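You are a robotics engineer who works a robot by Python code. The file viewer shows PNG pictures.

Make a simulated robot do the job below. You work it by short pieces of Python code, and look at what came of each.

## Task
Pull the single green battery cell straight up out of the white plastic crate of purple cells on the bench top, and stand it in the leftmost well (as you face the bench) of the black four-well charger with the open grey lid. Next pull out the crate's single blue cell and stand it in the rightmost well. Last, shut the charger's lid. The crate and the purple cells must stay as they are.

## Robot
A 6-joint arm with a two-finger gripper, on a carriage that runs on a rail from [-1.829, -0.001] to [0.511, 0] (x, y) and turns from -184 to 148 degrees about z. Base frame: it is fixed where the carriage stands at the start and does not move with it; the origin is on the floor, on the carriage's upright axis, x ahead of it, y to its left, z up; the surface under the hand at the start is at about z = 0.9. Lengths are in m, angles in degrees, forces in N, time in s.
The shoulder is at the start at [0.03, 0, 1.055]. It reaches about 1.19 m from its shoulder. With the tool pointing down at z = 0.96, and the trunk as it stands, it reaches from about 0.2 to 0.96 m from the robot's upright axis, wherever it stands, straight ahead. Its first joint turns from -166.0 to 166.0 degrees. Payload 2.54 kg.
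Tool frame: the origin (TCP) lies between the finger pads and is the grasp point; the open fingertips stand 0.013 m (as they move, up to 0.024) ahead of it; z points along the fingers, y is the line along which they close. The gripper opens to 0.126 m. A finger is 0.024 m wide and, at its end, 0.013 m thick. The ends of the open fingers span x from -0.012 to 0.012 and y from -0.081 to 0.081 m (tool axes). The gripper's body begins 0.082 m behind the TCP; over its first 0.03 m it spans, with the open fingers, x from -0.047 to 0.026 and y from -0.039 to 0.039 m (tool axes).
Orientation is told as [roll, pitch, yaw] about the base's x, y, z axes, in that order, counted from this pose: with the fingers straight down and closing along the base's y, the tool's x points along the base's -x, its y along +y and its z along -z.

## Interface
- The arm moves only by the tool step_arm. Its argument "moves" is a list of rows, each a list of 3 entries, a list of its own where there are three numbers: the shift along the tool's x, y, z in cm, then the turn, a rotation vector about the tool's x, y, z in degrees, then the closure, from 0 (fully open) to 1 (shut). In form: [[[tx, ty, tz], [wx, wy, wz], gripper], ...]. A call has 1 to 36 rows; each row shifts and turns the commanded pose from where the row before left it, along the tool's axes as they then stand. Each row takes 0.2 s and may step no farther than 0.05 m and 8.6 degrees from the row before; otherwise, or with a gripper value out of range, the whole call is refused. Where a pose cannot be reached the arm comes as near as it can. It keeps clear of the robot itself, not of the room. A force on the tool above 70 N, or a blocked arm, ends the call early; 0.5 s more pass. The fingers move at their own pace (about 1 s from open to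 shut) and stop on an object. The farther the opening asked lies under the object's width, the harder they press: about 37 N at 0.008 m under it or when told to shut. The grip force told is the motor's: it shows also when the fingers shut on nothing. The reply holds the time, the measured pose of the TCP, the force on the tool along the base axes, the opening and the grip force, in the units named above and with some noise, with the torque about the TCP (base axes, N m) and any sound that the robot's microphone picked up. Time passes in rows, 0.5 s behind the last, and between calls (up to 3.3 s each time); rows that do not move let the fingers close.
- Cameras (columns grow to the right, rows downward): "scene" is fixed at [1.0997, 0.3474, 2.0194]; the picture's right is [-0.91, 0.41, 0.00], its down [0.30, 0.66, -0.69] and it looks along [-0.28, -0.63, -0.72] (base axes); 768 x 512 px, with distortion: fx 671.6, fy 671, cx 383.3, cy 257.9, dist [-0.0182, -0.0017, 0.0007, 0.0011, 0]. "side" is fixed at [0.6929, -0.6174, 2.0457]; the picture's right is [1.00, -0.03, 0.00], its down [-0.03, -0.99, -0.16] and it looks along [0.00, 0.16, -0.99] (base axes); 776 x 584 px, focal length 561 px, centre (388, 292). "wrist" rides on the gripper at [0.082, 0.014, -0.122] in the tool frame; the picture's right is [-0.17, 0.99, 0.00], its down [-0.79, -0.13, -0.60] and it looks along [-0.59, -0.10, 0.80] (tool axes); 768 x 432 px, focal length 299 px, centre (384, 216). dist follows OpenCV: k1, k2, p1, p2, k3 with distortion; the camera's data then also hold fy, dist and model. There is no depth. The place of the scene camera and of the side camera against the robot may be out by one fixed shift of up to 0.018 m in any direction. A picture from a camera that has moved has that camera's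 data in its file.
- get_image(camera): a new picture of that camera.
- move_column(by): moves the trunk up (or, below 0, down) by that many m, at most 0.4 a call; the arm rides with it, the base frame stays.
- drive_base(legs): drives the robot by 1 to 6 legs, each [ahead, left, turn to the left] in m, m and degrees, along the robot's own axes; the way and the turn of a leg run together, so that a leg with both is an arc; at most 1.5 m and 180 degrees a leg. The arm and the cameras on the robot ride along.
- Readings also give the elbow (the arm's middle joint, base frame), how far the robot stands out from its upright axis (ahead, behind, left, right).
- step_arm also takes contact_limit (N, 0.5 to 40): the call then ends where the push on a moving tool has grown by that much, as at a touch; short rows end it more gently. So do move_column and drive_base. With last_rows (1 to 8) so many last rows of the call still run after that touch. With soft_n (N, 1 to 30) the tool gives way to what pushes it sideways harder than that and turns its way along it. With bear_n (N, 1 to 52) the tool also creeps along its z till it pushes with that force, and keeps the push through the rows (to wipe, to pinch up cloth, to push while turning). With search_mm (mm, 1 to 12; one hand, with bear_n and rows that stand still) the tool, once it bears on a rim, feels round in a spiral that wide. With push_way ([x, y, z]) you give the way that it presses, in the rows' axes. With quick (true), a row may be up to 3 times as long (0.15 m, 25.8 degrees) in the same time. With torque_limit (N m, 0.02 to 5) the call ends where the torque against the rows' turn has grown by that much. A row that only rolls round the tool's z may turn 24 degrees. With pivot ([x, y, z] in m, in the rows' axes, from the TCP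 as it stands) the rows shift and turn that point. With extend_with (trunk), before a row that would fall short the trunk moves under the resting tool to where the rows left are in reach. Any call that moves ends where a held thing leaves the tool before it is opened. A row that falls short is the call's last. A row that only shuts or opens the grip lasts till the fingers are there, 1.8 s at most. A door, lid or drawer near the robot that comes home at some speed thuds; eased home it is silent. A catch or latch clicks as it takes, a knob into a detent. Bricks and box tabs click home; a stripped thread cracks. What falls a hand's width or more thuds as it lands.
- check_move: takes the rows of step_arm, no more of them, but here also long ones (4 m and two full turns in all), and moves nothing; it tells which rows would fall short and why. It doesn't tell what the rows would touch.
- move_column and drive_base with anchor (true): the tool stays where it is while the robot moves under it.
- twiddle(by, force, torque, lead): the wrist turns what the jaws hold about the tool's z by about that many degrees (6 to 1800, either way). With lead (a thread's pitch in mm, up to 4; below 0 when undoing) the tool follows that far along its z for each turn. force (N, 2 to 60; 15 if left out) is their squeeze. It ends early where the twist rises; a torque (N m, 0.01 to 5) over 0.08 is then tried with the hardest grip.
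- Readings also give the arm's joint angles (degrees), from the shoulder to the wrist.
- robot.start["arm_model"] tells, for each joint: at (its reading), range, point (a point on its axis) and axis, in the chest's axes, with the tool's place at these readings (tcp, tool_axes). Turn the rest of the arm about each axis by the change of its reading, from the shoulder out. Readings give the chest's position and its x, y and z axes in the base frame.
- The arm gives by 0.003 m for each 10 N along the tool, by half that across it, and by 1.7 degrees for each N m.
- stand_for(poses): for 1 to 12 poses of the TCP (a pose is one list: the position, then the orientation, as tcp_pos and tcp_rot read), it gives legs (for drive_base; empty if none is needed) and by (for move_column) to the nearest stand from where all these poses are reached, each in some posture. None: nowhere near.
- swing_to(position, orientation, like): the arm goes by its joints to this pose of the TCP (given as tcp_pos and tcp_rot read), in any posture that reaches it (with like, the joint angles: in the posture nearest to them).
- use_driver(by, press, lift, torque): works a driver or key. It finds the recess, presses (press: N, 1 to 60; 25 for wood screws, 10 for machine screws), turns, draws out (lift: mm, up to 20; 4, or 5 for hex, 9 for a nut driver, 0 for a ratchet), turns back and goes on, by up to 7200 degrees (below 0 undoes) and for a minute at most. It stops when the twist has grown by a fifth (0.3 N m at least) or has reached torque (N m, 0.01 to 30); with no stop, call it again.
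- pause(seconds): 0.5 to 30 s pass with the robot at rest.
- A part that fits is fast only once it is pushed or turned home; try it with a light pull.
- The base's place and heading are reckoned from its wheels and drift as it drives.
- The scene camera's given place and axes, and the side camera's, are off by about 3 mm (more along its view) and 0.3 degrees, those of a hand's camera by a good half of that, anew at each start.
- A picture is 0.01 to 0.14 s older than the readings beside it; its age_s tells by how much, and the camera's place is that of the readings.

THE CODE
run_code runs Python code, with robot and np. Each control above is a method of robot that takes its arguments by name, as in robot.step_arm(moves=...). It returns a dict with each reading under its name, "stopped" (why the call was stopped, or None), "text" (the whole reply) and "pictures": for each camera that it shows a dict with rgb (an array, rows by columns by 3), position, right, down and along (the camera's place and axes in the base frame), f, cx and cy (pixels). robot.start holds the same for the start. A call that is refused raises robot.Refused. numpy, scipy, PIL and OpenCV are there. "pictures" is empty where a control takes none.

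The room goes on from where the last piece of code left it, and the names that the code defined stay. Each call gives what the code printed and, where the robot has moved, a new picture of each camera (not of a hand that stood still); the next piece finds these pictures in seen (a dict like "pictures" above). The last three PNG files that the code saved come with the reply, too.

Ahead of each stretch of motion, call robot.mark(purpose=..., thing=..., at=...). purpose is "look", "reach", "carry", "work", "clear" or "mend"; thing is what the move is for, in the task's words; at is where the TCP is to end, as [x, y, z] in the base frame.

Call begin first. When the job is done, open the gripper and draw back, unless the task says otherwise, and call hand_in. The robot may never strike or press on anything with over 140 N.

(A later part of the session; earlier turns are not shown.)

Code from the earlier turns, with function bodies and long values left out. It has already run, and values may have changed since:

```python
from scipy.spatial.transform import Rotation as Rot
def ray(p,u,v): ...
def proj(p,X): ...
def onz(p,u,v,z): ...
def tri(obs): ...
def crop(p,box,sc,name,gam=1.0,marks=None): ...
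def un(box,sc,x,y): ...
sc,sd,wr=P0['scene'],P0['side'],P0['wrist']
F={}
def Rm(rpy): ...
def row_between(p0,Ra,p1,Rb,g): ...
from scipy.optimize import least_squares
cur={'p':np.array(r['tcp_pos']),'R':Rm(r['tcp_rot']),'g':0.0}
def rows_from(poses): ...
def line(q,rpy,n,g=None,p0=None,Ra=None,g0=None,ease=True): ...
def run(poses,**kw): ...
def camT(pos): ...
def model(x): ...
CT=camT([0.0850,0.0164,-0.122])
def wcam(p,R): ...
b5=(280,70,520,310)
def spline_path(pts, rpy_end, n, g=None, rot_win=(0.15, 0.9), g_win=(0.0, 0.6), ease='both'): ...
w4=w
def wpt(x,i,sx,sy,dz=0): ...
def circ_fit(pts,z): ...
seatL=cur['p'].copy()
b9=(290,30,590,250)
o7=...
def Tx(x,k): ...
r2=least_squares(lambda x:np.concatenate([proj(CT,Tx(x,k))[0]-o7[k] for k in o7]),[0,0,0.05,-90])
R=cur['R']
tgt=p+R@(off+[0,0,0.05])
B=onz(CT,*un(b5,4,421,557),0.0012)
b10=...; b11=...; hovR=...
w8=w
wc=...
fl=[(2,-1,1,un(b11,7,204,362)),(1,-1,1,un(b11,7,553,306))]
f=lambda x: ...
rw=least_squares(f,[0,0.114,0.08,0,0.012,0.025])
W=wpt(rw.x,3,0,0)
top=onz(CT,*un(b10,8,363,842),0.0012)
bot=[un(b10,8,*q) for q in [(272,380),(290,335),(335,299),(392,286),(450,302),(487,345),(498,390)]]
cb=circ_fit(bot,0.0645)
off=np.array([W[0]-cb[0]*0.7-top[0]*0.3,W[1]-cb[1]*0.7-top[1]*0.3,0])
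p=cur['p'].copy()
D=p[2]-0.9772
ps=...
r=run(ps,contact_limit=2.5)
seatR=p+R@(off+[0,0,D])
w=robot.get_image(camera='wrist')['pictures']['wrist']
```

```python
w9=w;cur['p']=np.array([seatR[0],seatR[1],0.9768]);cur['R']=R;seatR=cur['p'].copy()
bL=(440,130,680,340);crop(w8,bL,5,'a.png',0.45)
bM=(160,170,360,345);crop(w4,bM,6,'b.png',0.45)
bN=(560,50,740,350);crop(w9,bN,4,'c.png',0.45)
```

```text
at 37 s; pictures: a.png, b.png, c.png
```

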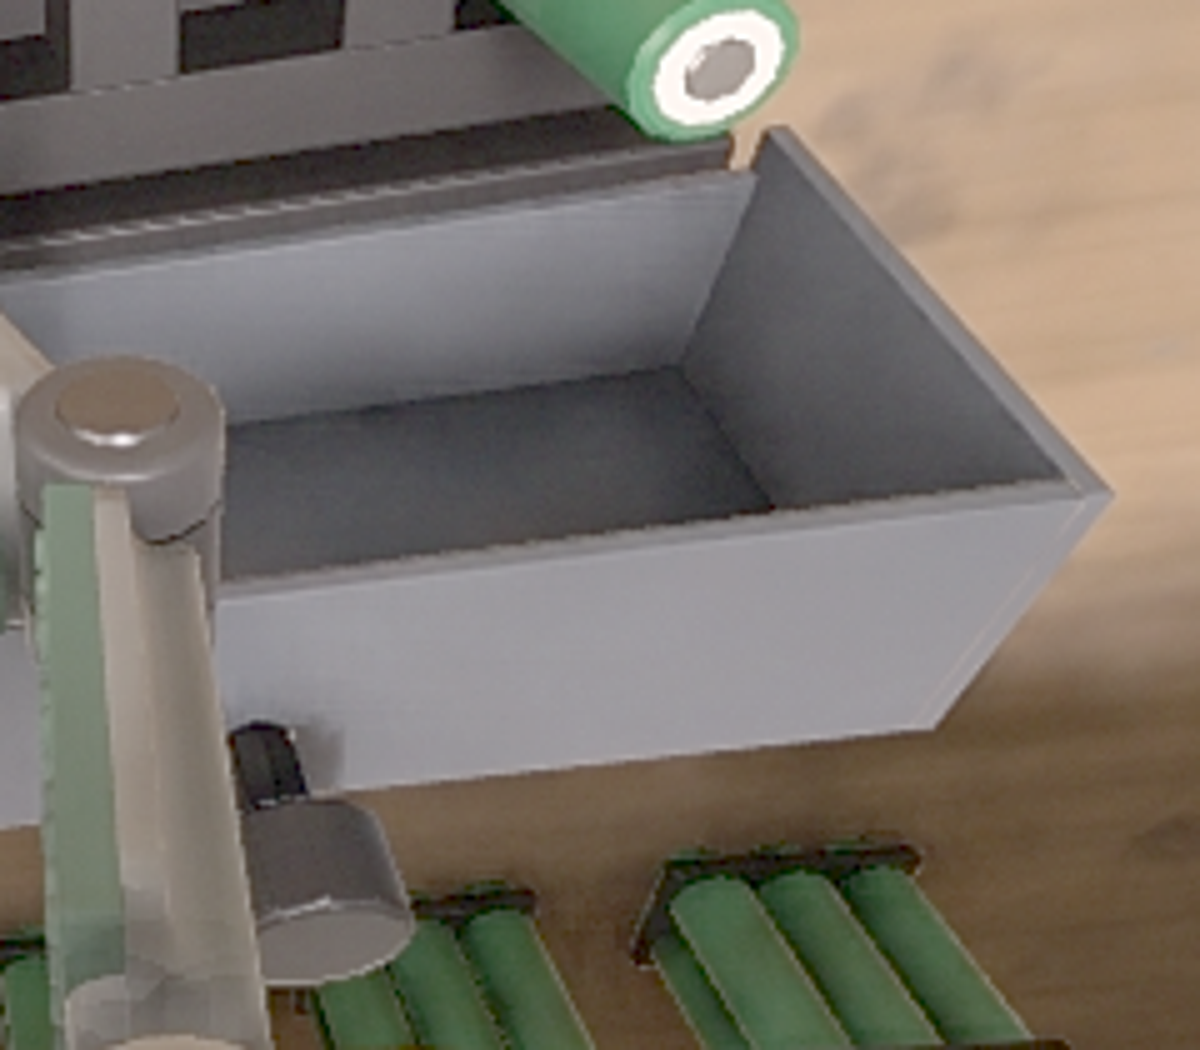

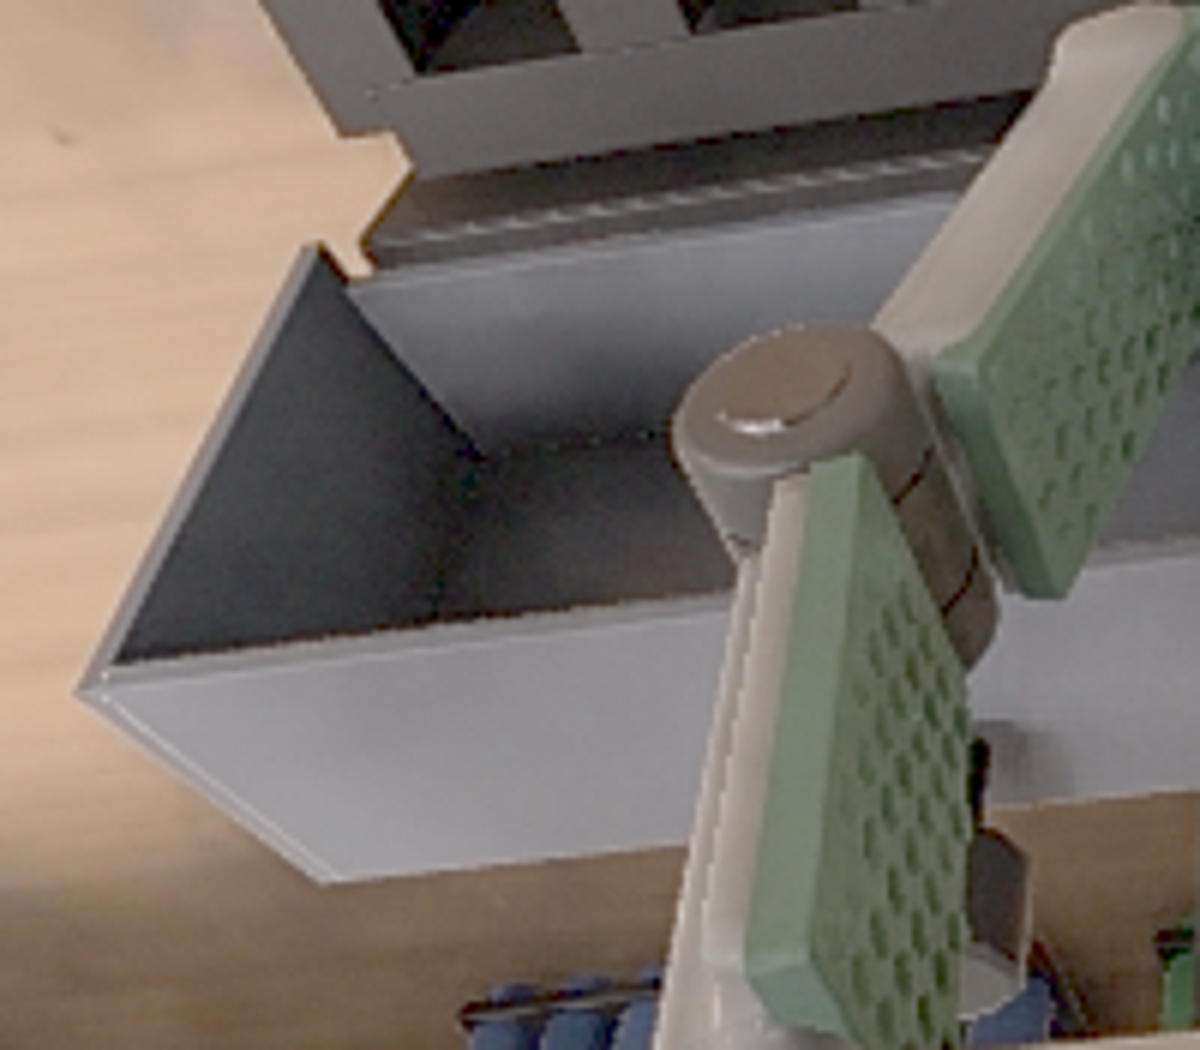

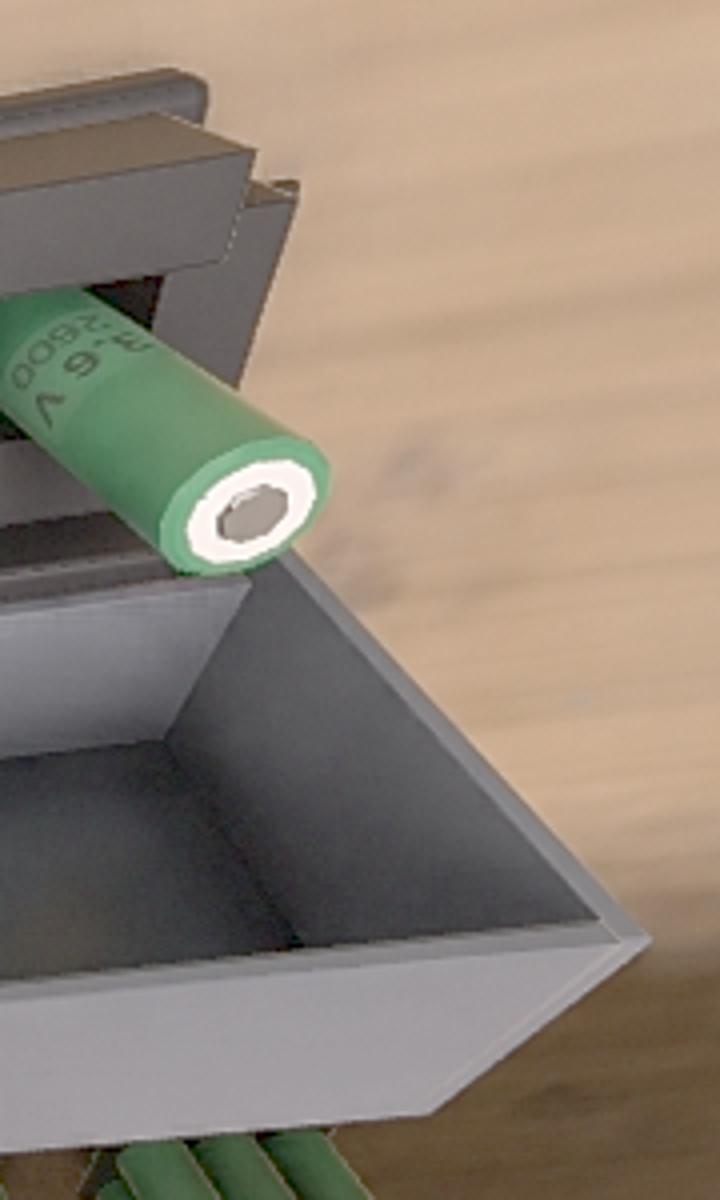

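```python
R90=Rm([0,0,-90]);WL=np.array([1.1495,-0.567,0.935]);xc=WL[0]-0.057
c4=wcam(WL-R90@np.array([-0.0018,0.0008,0.084]),R90);c8=wcam(WL-R90@np.array([-0.0003,0.1158,0.0814]),R90)
c9=wcam(c8['position']-R90@CT['position']+(seatR-hovR),R90)
shift=WL-(F['w_left']+F['w_right'])/2-[0.057,0,0];print('shift',shift)
def sym(obs,half=None):
    f=lambda x:np.concatenate([proj(c,[xc+sg*x[0],x[1],x[2]])[0]-uv for c,sg,uv in obs])
    rr=least_squares(f,[0.087,-0.6,0.98]);return rr.x,np.round(rr.fun,1)
print('front rim corner',*sym([(c8,1,un(bL,5,1113,494)),(c4,-1,un(bM,6,73,692)),(c9,1,un(bN,4,652,940))]))
print('top front corner',*sym([(c8,1,un(bL,5,935,728)),(c4,-1,un(bM,6,319,884)),(c9,1,un(bN,4,432,1113))]))
print('inner back corner',*sym([(c8,1,un(bL,5,682,365)),(c4,-1,un(bM,6,486,459)),(c9,1,un(bN,4,164,740))]))
print('backwall rim',*sym([(c8,1,un(bL,5,753,178)),(c4,-1,un(bM,6,348,290)),(c9,1,un(bN,4,250,585))]))
def onx(c,uv,x):
    o,d=ray(c,*uv);return o+d*(x-o[0])/d[0]
for h in (0.087,0.088):
    print('side rim low',onx(c8,un(bL,5,785,124),xc+h),onx(c4,un(bM,6,303,247),xc-h))
    print('side rim top',onx(c8,un(bL,5,1113,494),xc+h),onx(c4,un(bM,6,73,692),xc-h))
    print('side top front',onx(c8,un(bL,5,935,728),xc+h),onx(c4,un(bM,6,319,884),xc-h))
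print('knob top',onx(c8,un(bL,5,322,944),xc),'stem base',onx(c8,un(bL,5,262,738),xc))
for k in ['lid_frontL','lid_frontR','lid_backL','lid_backR','lid_lowL','lid_lowR','knob','screwL']:print(k,F[k]+shift)
for k,q in {'blockF':(253,149),'baseF':(200,85)}.items():print(k,onz(c9,*un(bN,4,*q),0.935 if k=='blockF' else 0.913))
print('base back',onz(c4,*un(bM,6,365,245),0.913),'block back',onz(c4,*un(bM,6,413,175),0.935))
print('knob edges',onz(c8,*un(bL,5,414,925),1.031),onz(c8,*un(bL,5,322,902),1.033),onz(c8,*un(bL,5,310,985),1.030))
```

```text
shift [-0.0106  0.0032 -0.0024]
front rim corner [ 0.088  -0.6069  1.0129] [-0.8  0.2  0.3  0.8  0.7 -0.7]
top front corner [ 0.0892 -0.6542  1.0041] [-0.6 -0.   0.5  0.4  0.8 -0.3]
inner back corner [ 0.085  -0.6388  0.9413] [-0.8  0.4  0.5  0.   1.  -0.5]
backwall rim [ 0.0824 -0.6001  0.9504] [-0.6  0.3  0.5  0.1  0.8 -0.4]
side rim low [ 1.1795 -0.5938  0.9475] [ 1.0055 -0.5938  0.948 ]
side rim top [ 1.1795 -0.6055  1.0142] [ 1.0055 -0.6056  1.0135]
side top front [ 1.1795 -0.6509  1.0067] [ 1.0055 -0.6511  1.0061]
side rim low [ 1.1805 -0.5947  0.9461] [ 1.0045 -0.5945  0.9468]
side rim top [ 1.1805 -0.6064  1.0133] [ 1.0045 -0.6064  1.0127]
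side top front [ 1.1805 -0.6522  1.0057] [ 1.0045 -0.6522  1.0052]
knob top [ 1.0925 -0.639   1.0368] stem base [ 1.0925 -0.6321  1.0121]
lid_frontL [ 1.1803 -0.6055  1.0095]
lid_frontR [ 1.0064 -0.6042  1.0101]
lid_backL [ 1.1807 -0.6508  1.003 ]
lid_backR [ 1.0051 -0.6518  1.0034]
lid_lowL [ 1.1782 -0.5944  0.9455]
lid_lowR [ 1.0058 -0.5946  0.9464]
knob [ 1.0928 -0.6393  1.0317]
screwL [ 1.1907 -0.5657  0.9053]
blockF [ 1.1672 -0.5409  0.935 ]
baseF [ 1.1725 -0.5383  0.913 ]
base back [ 0.9863 -0.6156  0.913 ] block back [ 1.0159 -0.5926  0.935 ]
knob edges [ 1.1054 -0.6459  1.031 ] [ 1.0935 -0.6366  1.033 ] [ 1.0945 -0.658   1.03  ]
at 37 s; pictures: none, as the robot has not moved
```

```python
crop(sc,(0,0,400,260),3,'a.png',0.8)
crop(seen['side'],(480,270,776,520),4,'b.png',0.8)
def edge(uvS):
    o,d1=ray(sd,200,484.5);_,d2=ray(sd,700,469.5);n=np.cross(d1,d2)
    o2,d=ray(sc,*uvS);return o2+d*((o-o2)@n)/(d@n)+shift
for uv in [(5,15),(5,38),(100,18),(5,78),(200,33)]:print(uv,edge(uv))
print('charger box switch',tri([(sc,111,236),(sd,699,434)])[0]+shift)
print('box top front', tri([(sc,213,146),(sd,553,470)]))
```

```text
(5, 15) [ 1.2078 -0.6898  1.577 ]
(5, 38) [ 1.2207 -0.6955  1.5419]
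(100, 18) [ 1.0853 -0.6951  1.544 ]
(5, 78) [ 1.2448 -0.7061  1.4763]
(200, 33) [ 0.9423 -0.7048  1.4835]
charger box switch [ 1.1863 -0.7111  1.1105]
box top front (array([ 0.9455, -0.7541,  1.2189]), [0.0224, 0.0224])
at 37 s; pictures: a.png, b.png
```

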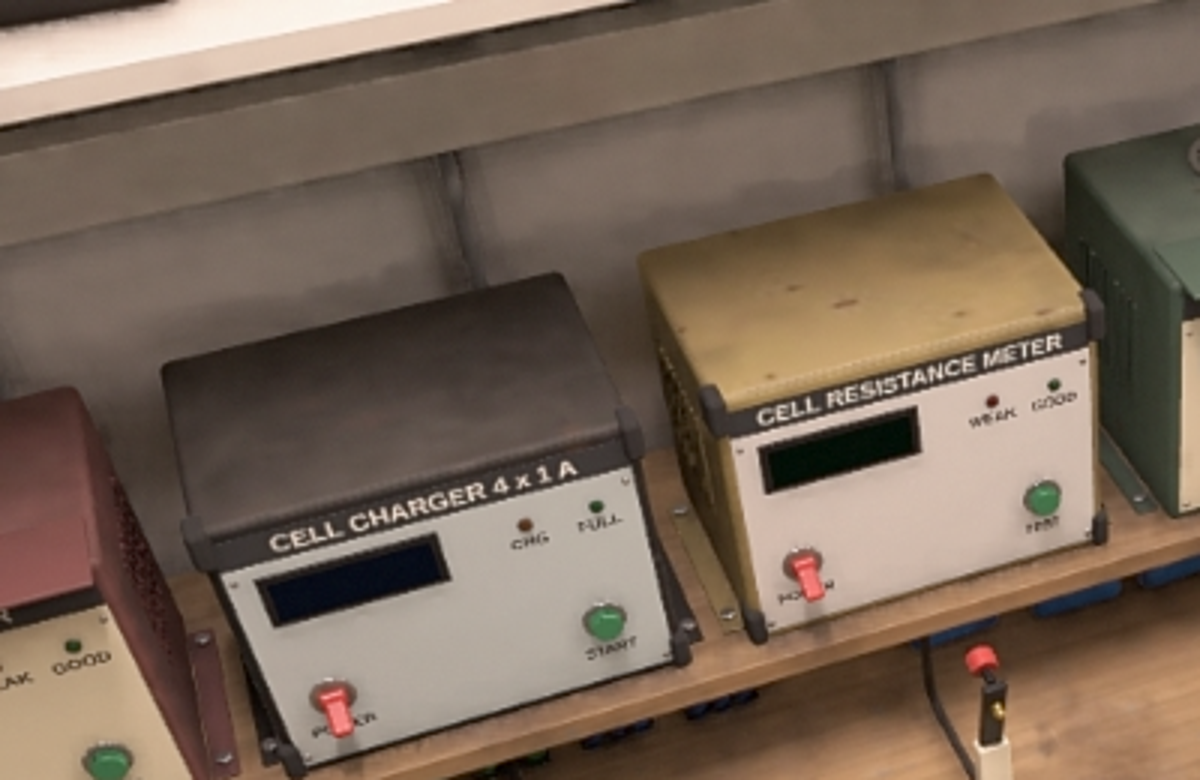

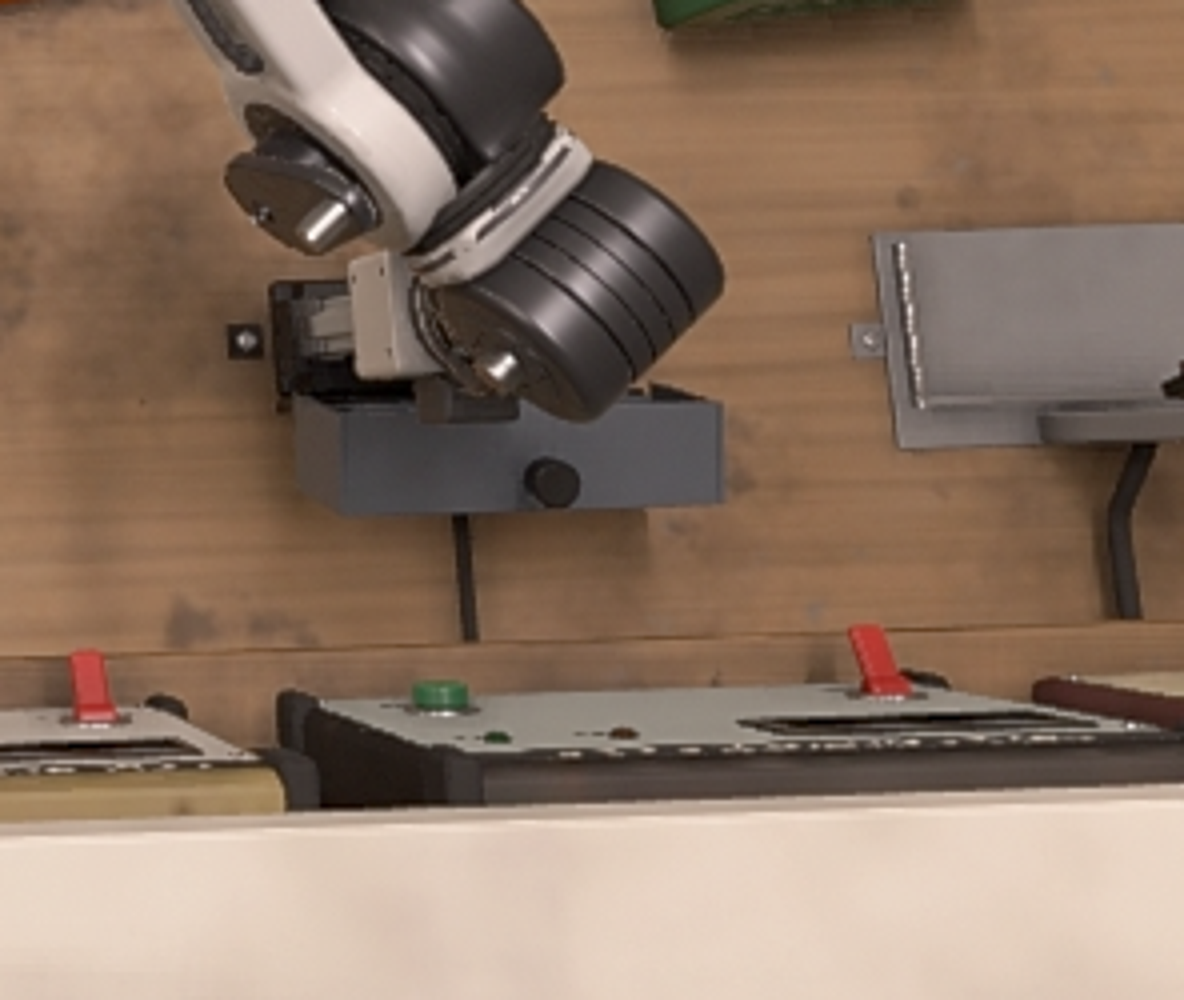

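```python
H=np.array([xc,-0.601,0.9445]);K0=np.array([xc,-0.638,1.028])
def Rx(a): return Rot.from_euler('x',a,degrees=True).as_matrix()
def lidpose(th,K0,H,tilt_end=45,piv=0.0215):
    K=H+Rx(-th)@(K0-H);Q=Rx(-tilt_end*th/100)@R90
    return K-Q@np.array([0,0,piv]),Q
hovK=np.array([xc,-0.638,1.073])
test=[(seatR+[0,0,0.09],R90,0.7),(hovK,R90,0.7)]+[(*lidpose(t,K0,H),0.85) for t in range(0,101,10)]
print(robot.check_move(moves=rows_from(test))['text'], lidpose(100,K0,H)[0], lidpose(100,K0,H)[1][:,2])
robot.mark(purpose="clear",thing="blue cell",at=list(map(float,seatR+[0,0,0.035])))
r=run([(seatR,R,0.73)]+[(seatR+[0,0,dz],R,0.73) for dz in (0.006,0.019,0.035)])
w10=robot.get_image(camera='wrist')['pictures']['wrist'];crop(w10,(300,40,680,320),3,'b.png',0.55)
robot.mark(purpose="reach",thing="charger's lid",at=list(map(float,hovK)))
p=cur['p']
ps=spline_path([[p[0]+0.005,p[1],1.08],hovK],None,9,g=0.68,ease='out')
print(np.array([q[0] for q in ps]))
r=run(ps)
w=robot.get_image(camera='wrist')['pictures']['wrist'];b12=(320,100,450,220);crop(w,b12,8,'a.png',0.5)
```

```text
every row is in reach [ 1.0925 -0.4971  0.9816] [ 0.     -0.7071 -0.7071]
cmd [ 1.0358 -0.5664  1.0118] | stopped: None
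time: 38.4
tcp_pos: [1.0334, -0.5691, 1.0145]
tcp_rot: [0.3, -0.2, -89.8]
ft_force: [0.0, 0.4, -0.1]
ft_torque: [0.02, 0.01, 0.01]
gripper_width: 0.0326
finger_force: 0.1
joint angles: [49.0, 37.8, 0.0, 112.6, 0.0, 89.7, 41.2]
joints allow a turn about the tool's z of: [130.0, -210.0]
robot x, y, heading: [0.5062, 0.0008, 0.5]
max step 1.9575129727001175 6.36110936292703e-15
[[ 1.0365 -0.5664  1.021 ]
 [ 1.0379 -0.5666  1.0389]
 [ 1.0408 -0.5686  1.0581]
 [ 1.0488 -0.5781  1.0725]
 [ 1.0602 -0.5934  1.0761]
 [ 1.0717 -0.6092  1.0757]
 [ 1.0829 -0.6247  1.0743]
 [ 1.0898 -0.6343  1.0734]
 [ 1.0925 -0.638   1.073 ]]
cmd [ 1.0925 -0.638   1.073 ] | stopped: None
time: 40.7
tcp_pos: [1.0935, -0.6395, 1.0756]
tcp_rot: [0.2, -0.2, -89.8]
ft_force: [0.2, -0.1, -0.5]
ft_torque: [0.02, -0.01, -0.02]
gripper_width: 0.0386
finger_force: 0.1
joint angles: [49.2, 48.8, 0.0, 95.1, 0.0, 89.8, 41.0]
joints allow a turn about the tool's z of: [130.0, -210.0]
robot x, y, heading: [0.5062, 0.0008, 0.5]
at 41 s; pictures: scene, wrist, side, b.png, a.png
```

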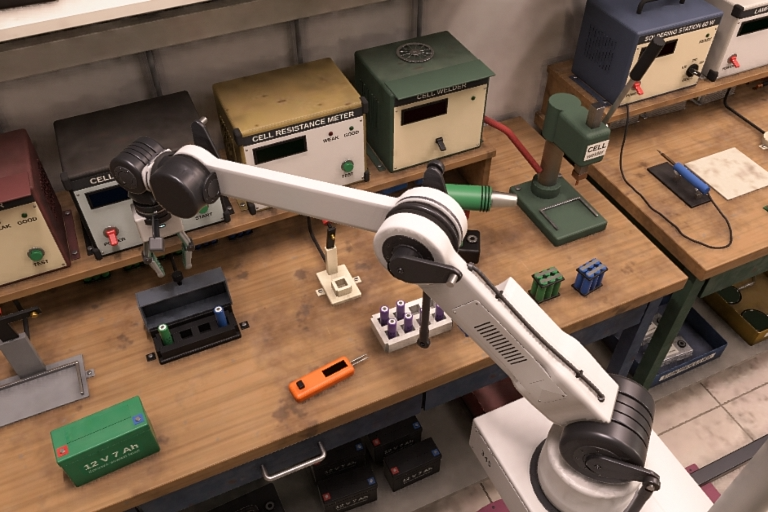

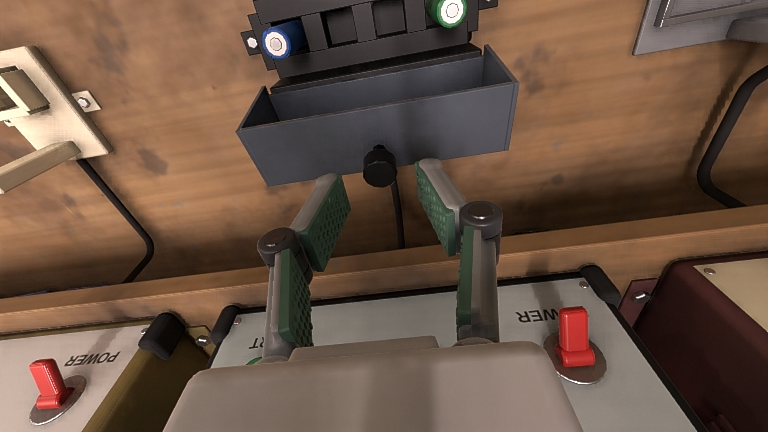

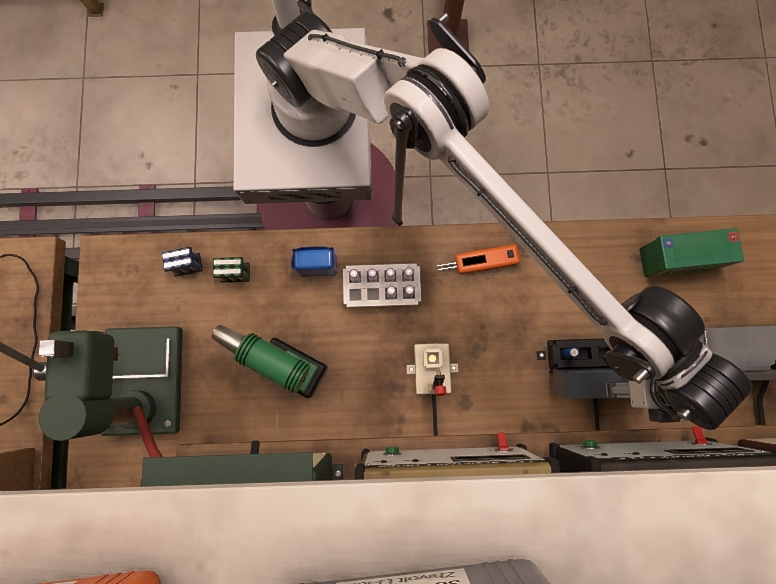

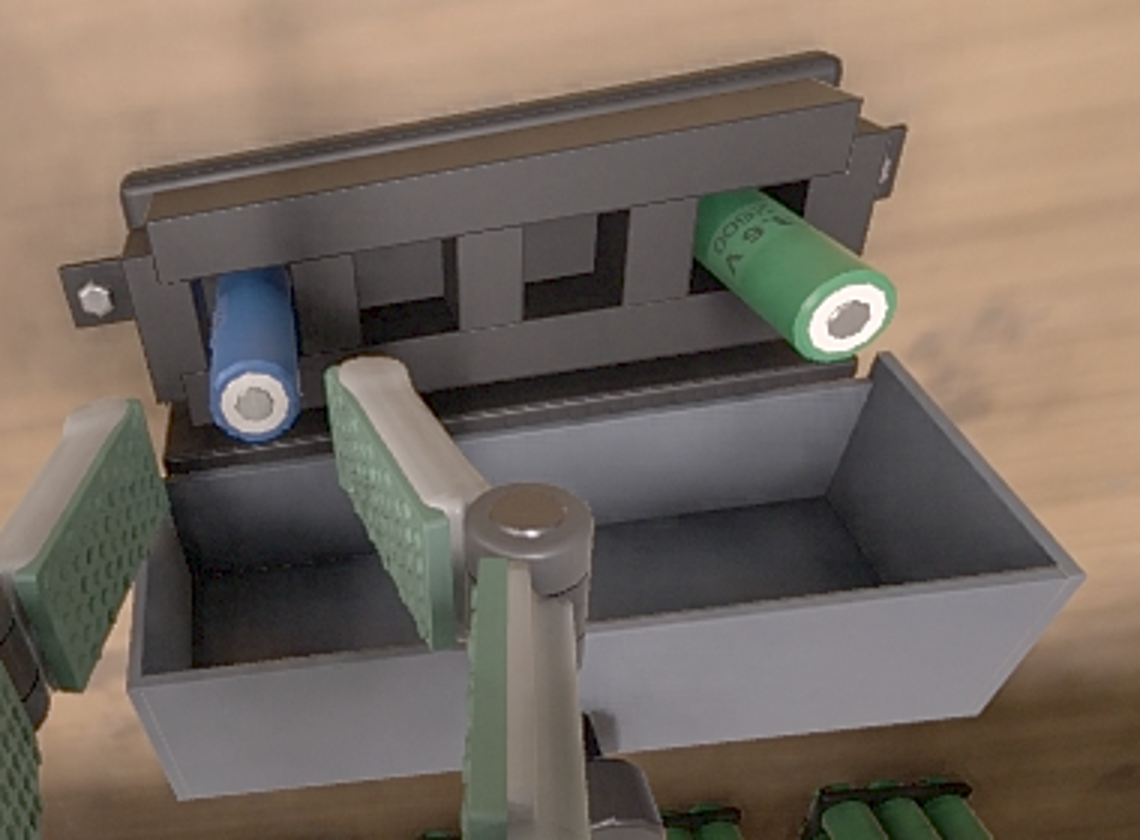

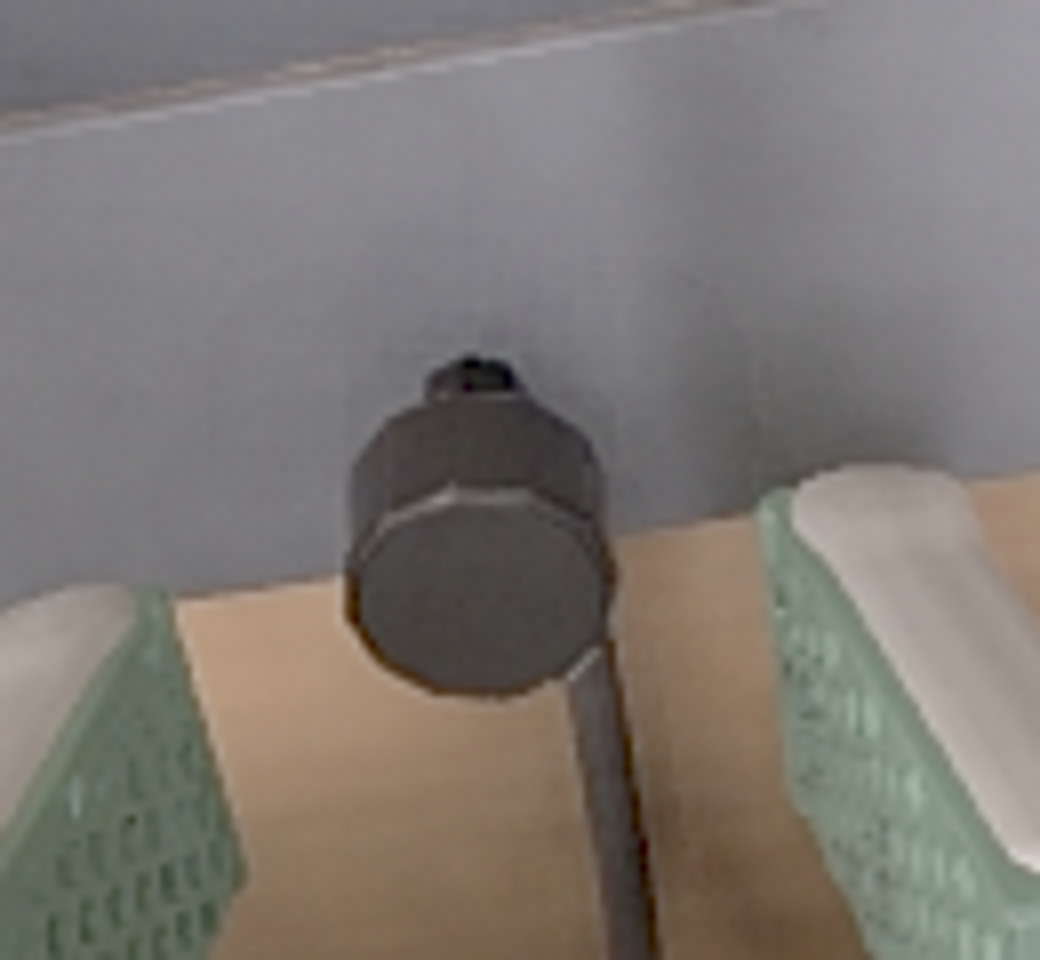

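```python
w11=w;c11=wcam(cur['p'],R90)
pts={'frL':[xc+0.088,-0.6064,1.013],'frR':[xc-0.088,-0.6064,1.013],'bkL':[xc+0.088,-0.6522,1.0055],'bkR':[xc-0.088,-0.6522,1.0055],'loL':[xc+0.088,-0.5946,0.9465],'g':[1.1495,-0.5675,0.978],'b':[1.036,-0.567,0.978]}
bb=(225,0,535,200);crop(w11,bb,4,'a.png',0.55,marks=proj(c11,np.array(list(pts.values()))))
kt=tri([(c11,*un(b12,8,481,596)),(c8,*un(bL,5,322,944))]);print('knob top',kt)
print(onz(c11,*un(b12,8,346,590),kt[0][2]-0.001),onz(c11,*un(b12,8,616,570),kt[0][2]-0.001))
print('near lower rim',tri([(c11,*un(b12,8,470,395)),(c8,*un(bL,5,285,800))]))
print('near upper rim',tri([(c11,*un(b12,8,478,490)),(c8,*un(bL,5,322,902))]))
print('stem base near',tri([(c11,*un(b12,8,472,356)),(c8,*un(bL,5,260,722))]))
```

```text
knob top (array([ 1.092 , -0.6372,  1.038 ]), [0.0001, 0.0001])
[ 1.082  -0.6356  1.037 ] [ 1.102  -0.6373  1.037 ]
near lower rim (array([ 1.092 , -0.6277,  1.0247]), [0.0008, 0.0008])
near upper rim (array([ 1.0924, -0.6296,  1.0373]), [0.0008, 0.0008])
stem base near (array([ 1.0922, -0.6296,  1.0117]), [0.0, 0.0])
at 41 s; pictures: a.png
```

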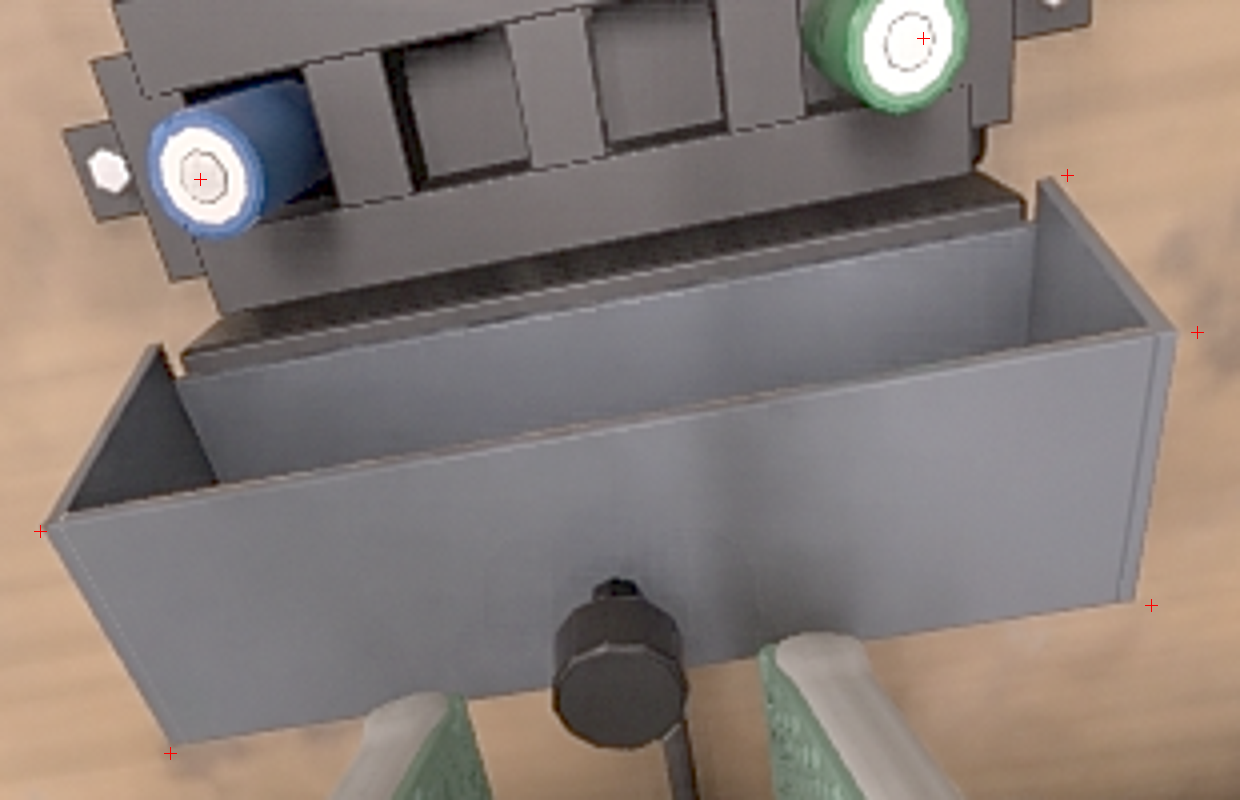

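```python
def mv(c,d): return {**c,'position':c['position']+d}
wells11=[(2,1,-1,(386,50)),(2,1,1,(508,23)),(2,-1,1,(534,170)),(2,-1,-1,(416,196)),(1,1,-1,(586,9)),(1,-1,-1,(607,159)),(1,-1,1,(728,132)),(3,1,-1,(183,92)),(3,1,1,(303,66)),(3,-1,1,(339,208)),(0,-1,-1,(804,115))]
def f(x):
    c=mv(c11,x[:3]);h=x[3];out=[]
    for i,a,b,q in wells11: out.append(proj(c,WL+[b*0.0116-i*0.038,a*0.0116,0])[0]-un(bb,4,*q))
    Bc,Cc,Ac=x[4:6],x[6:8],x[8:10]
    for Y,obs in ((Bc,[(c8,1,un(bL,5,1113,494)),(c4,-1,un(bM,6,73,692)),(c9,1,un(bN,4,652,940)),(c,1,un(bb,4,1177,332)),(c,-1,un(bb,4,44,526))]),
                  (Cc,[(c8,1,un(bL,5,935,728)),(c4,-1,un(bM,6,319,884)),(c9,1,un(bN,4,432,1113)),(c,1,un(bb,4,1134,600)),(c,-1,un(bb,4,173,745))]),
                  (Ac,[(c8,1,un(bL,5,785,124)),(c4,-1,un(bM,6,303,247)),(c,1,un(bb,4,1050,177)),(c,-1,un(bb,4,150,346))])):
        for cc,sg,uv in obs: out.append(proj(cc,[xc+sg*h,*Y])[0]-uv)
    out.append(proj(c,[xc,*x[10:12]])[0]-un(b12,8,481,596));out.append(proj(c8,[xc,*x[10:12]])[0]-un(bL,5,322,944))
    return np.concatenate(out)
rb=least_squares(f,[0,0,0,0.087,-0.606,1.013,-0.652,1.005,-0.5945,0.9465,-0.638,1.036]);print(rb.x,np.round(rb.fun,1))
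c11b=mv(c11,rb.x[:3])
print('near lower rim',tri([(c11b,*un(b12,8,470,395)),(c8,*un(bL,5,285,800))]))
print('near upper rim',tri([(c11b,*un(b12,8,478,490)),(c8,*un(bL,5,322,902))]))
A,Bc=rb.x[8:10],rb.x[4:6];print('len',np.linalg.norm(Bc-A),'angle',np.degrees(np.arctan2(*(Bc-A)[::-1])))
```

```text
[ 0.0014  0.0006  0.004   0.0877 -0.6064  1.0131 -0.6522  1.0054 -0.5944
  0.9467 -0.6395  1.0365] [-1.3  0.1 -0.8  0.4 -0.3  0.1 -0.  -0.7 -0.2 -0.3  0.4 -0.9  0.4 -0.
  0.1 -0.1  0.   0.2  0.9 -0.1  1.   0.4 -0.8 -0.1  0.1  0.6  1.  -0.8
 -0.4  0.2  0.4  0.3 -0.9 -0.3  0.3  0.1  1.  -0.1 -0.2  0.1  0.1  0.1
  0.2  0.1  0.3 -0.2  0.5  0.   0.2 -0.2 -0.3 -0.  -0.2  0.1]
near lower rim (array([ 1.0927, -0.6296,  1.0231]), [0.001, 0.001])
near upper rim (array([ 1.0931, -0.6317,  1.0358]), [0.001, 0.001])
len 0.06749312108439148 angle 100.29311670546845
at 41 s; pictures: none, as the robot has not moved
```

```python
cur['p']=cur['p']+rb.x[:3]
H=np.array([xc,-0.601,0.945]);K0=np.array([xc,-0.6381,1.029])
p0,Q0=lidpose(0,K0,H);print(p0,cur['p'])
robot.mark(purpose="reach",thing="charger's lid",at=list(map(float,p0)))
ps=line(p0,None,5,g=0.72)+[(p0,R90,0.85)]
r=run(ps)
w=robot.get_image(camera='wrist')['pictures']['wrist'];crop(w,(310,130,450,250),8,'a.png',0.5)
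crop(robot.get_image(camera='scene')['pictures']['scene'],(125,230,255,370),7,'b.png',0.55)
```

```text
[ 1.0925 -0.6381  1.0505] [ 1.0939 -0.6374  1.077 ]
cmd [ 1.0925 -0.6381  1.0505] | stopped: None
time: 42.7
tcp_pos: [1.0911, -0.6391, 1.0477]
tcp_rot: [0.3, -0.3, -89.8]
ft_force: [4.7, -1.6, 0.5]
ft_torque: [-0.05, 0.08, 0.0]
gripper_width: 0.0219
finger_force: 17.9
joint angles: [49.3, 49.1, 0.0, 98.9, 0.0, 89.6, 40.9]
joints allow a turn about the tool's z of: [130.0, -210.0]
robot x, y, heading: [0.5062, 0.0008, 0.5]
at 43 s; pictures: scene, wrist, side, a.png, b.png
```

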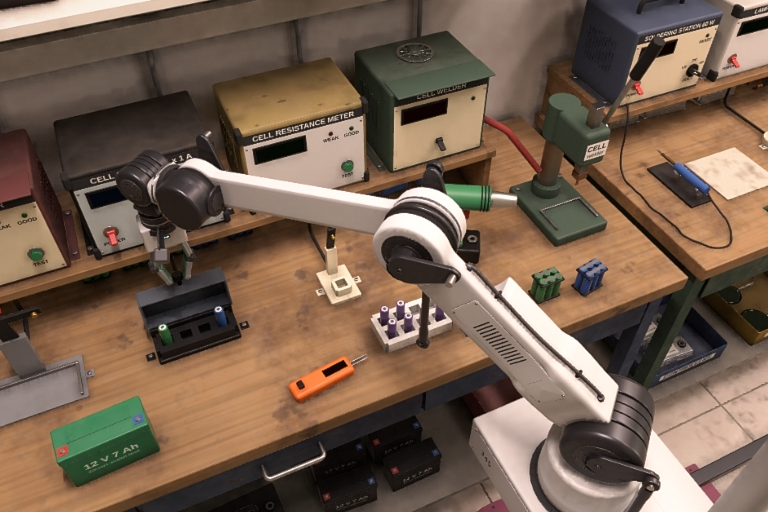

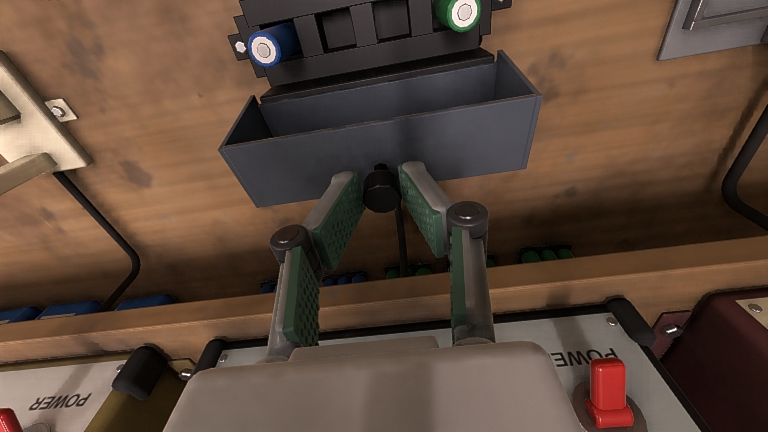

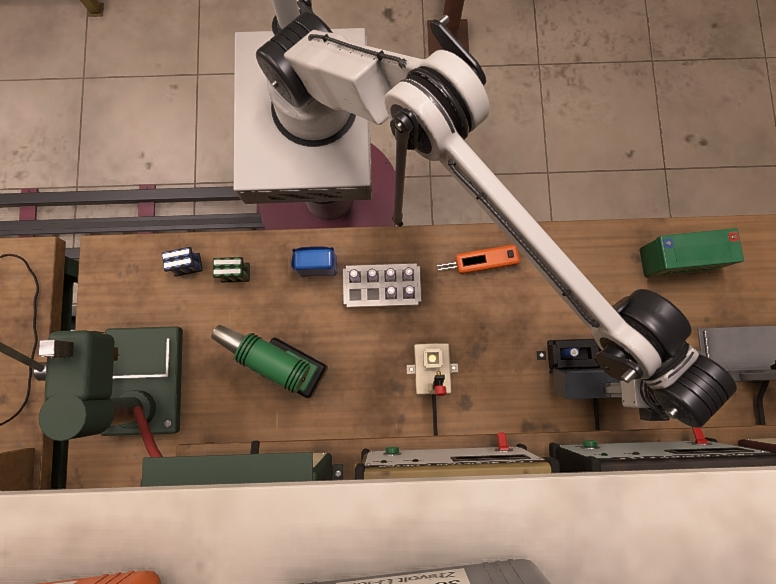

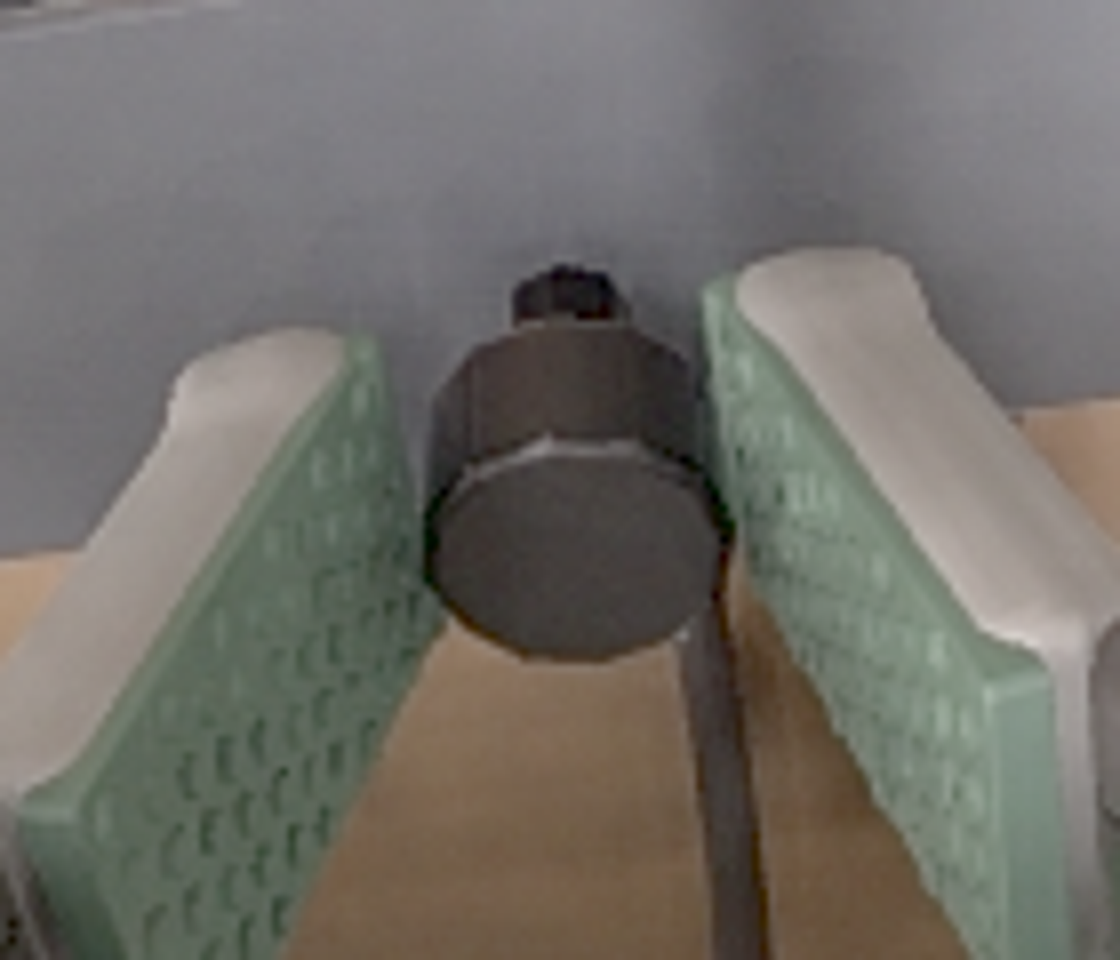

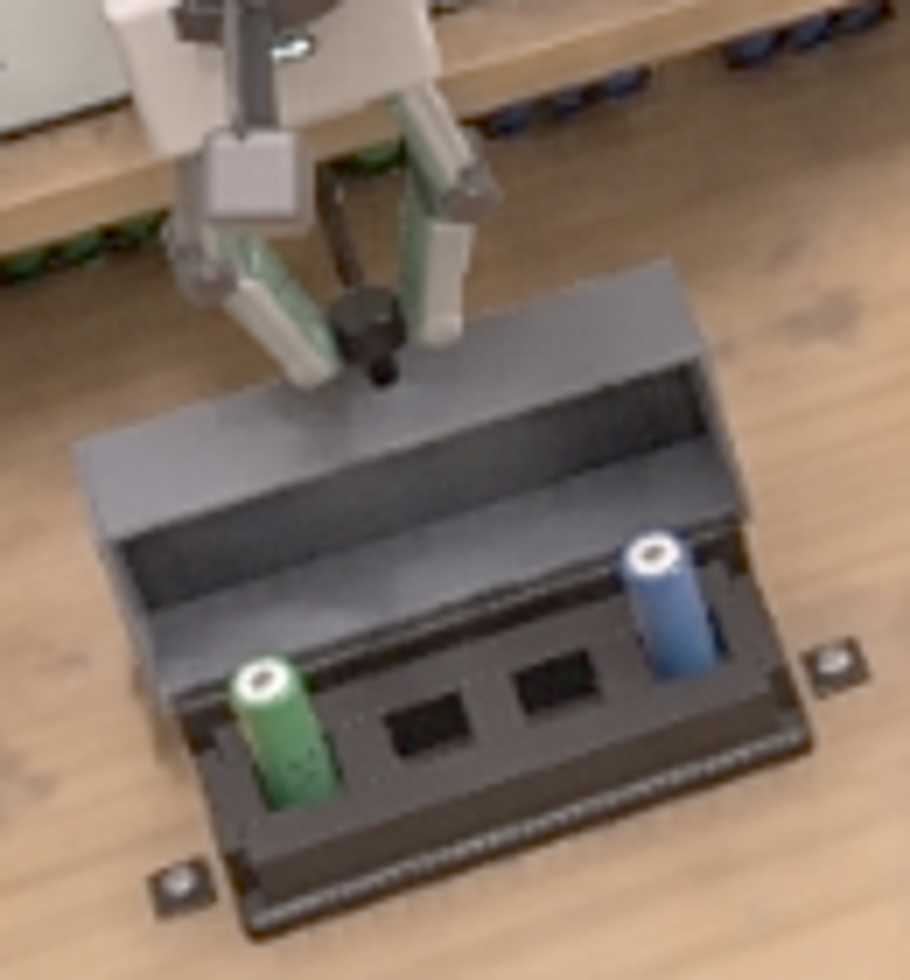

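```python
K0=K0+[0.0006,0,0]
ths=[3,8,15,23,31,39,47,55,63,71,78,84,88]
robot.mark(purpose="work",thing="charger's lid",at=list(map(float,lidpose(88,K0,H)[0])))
r=run([(*lidpose(t,K0,H),0.85) for t in ths],contact_limit=16)
w=robot.get_image(camera='wrist')['pictures']['wrist'];crop(w,(200,90,560,300),3,'a.png',0.5)
crop(robot.get_image(camera='scene')['pictures']['scene'],(125,260,255,390),7,'b.png',0.55)
```

```text
cmd [ 1.0931 -0.5046  1.0016] | stopped: None
time: 49.4
tcp_pos: [1.0914, -0.507, 1.0001]
tcp_rot: [0.2, -39.9, -90.1]
ft_force: [-1.0, 2.7, 2.3]
ft_torque: [-0.06, -0.14, -0.04]
gripper_width: 0.0219
finger_force: 17.9
joint angles: [32.8, 31.7, 0.0, 128.1, -35.1, 69.7, 63.9]
joints allow a turn about the tool's z of: [100.0, -230.0]
robot x, y, heading: [0.5062, 0.0008, 0.5]
at 49 s; pictures: scene, wrist, side, a.png, b.png
```

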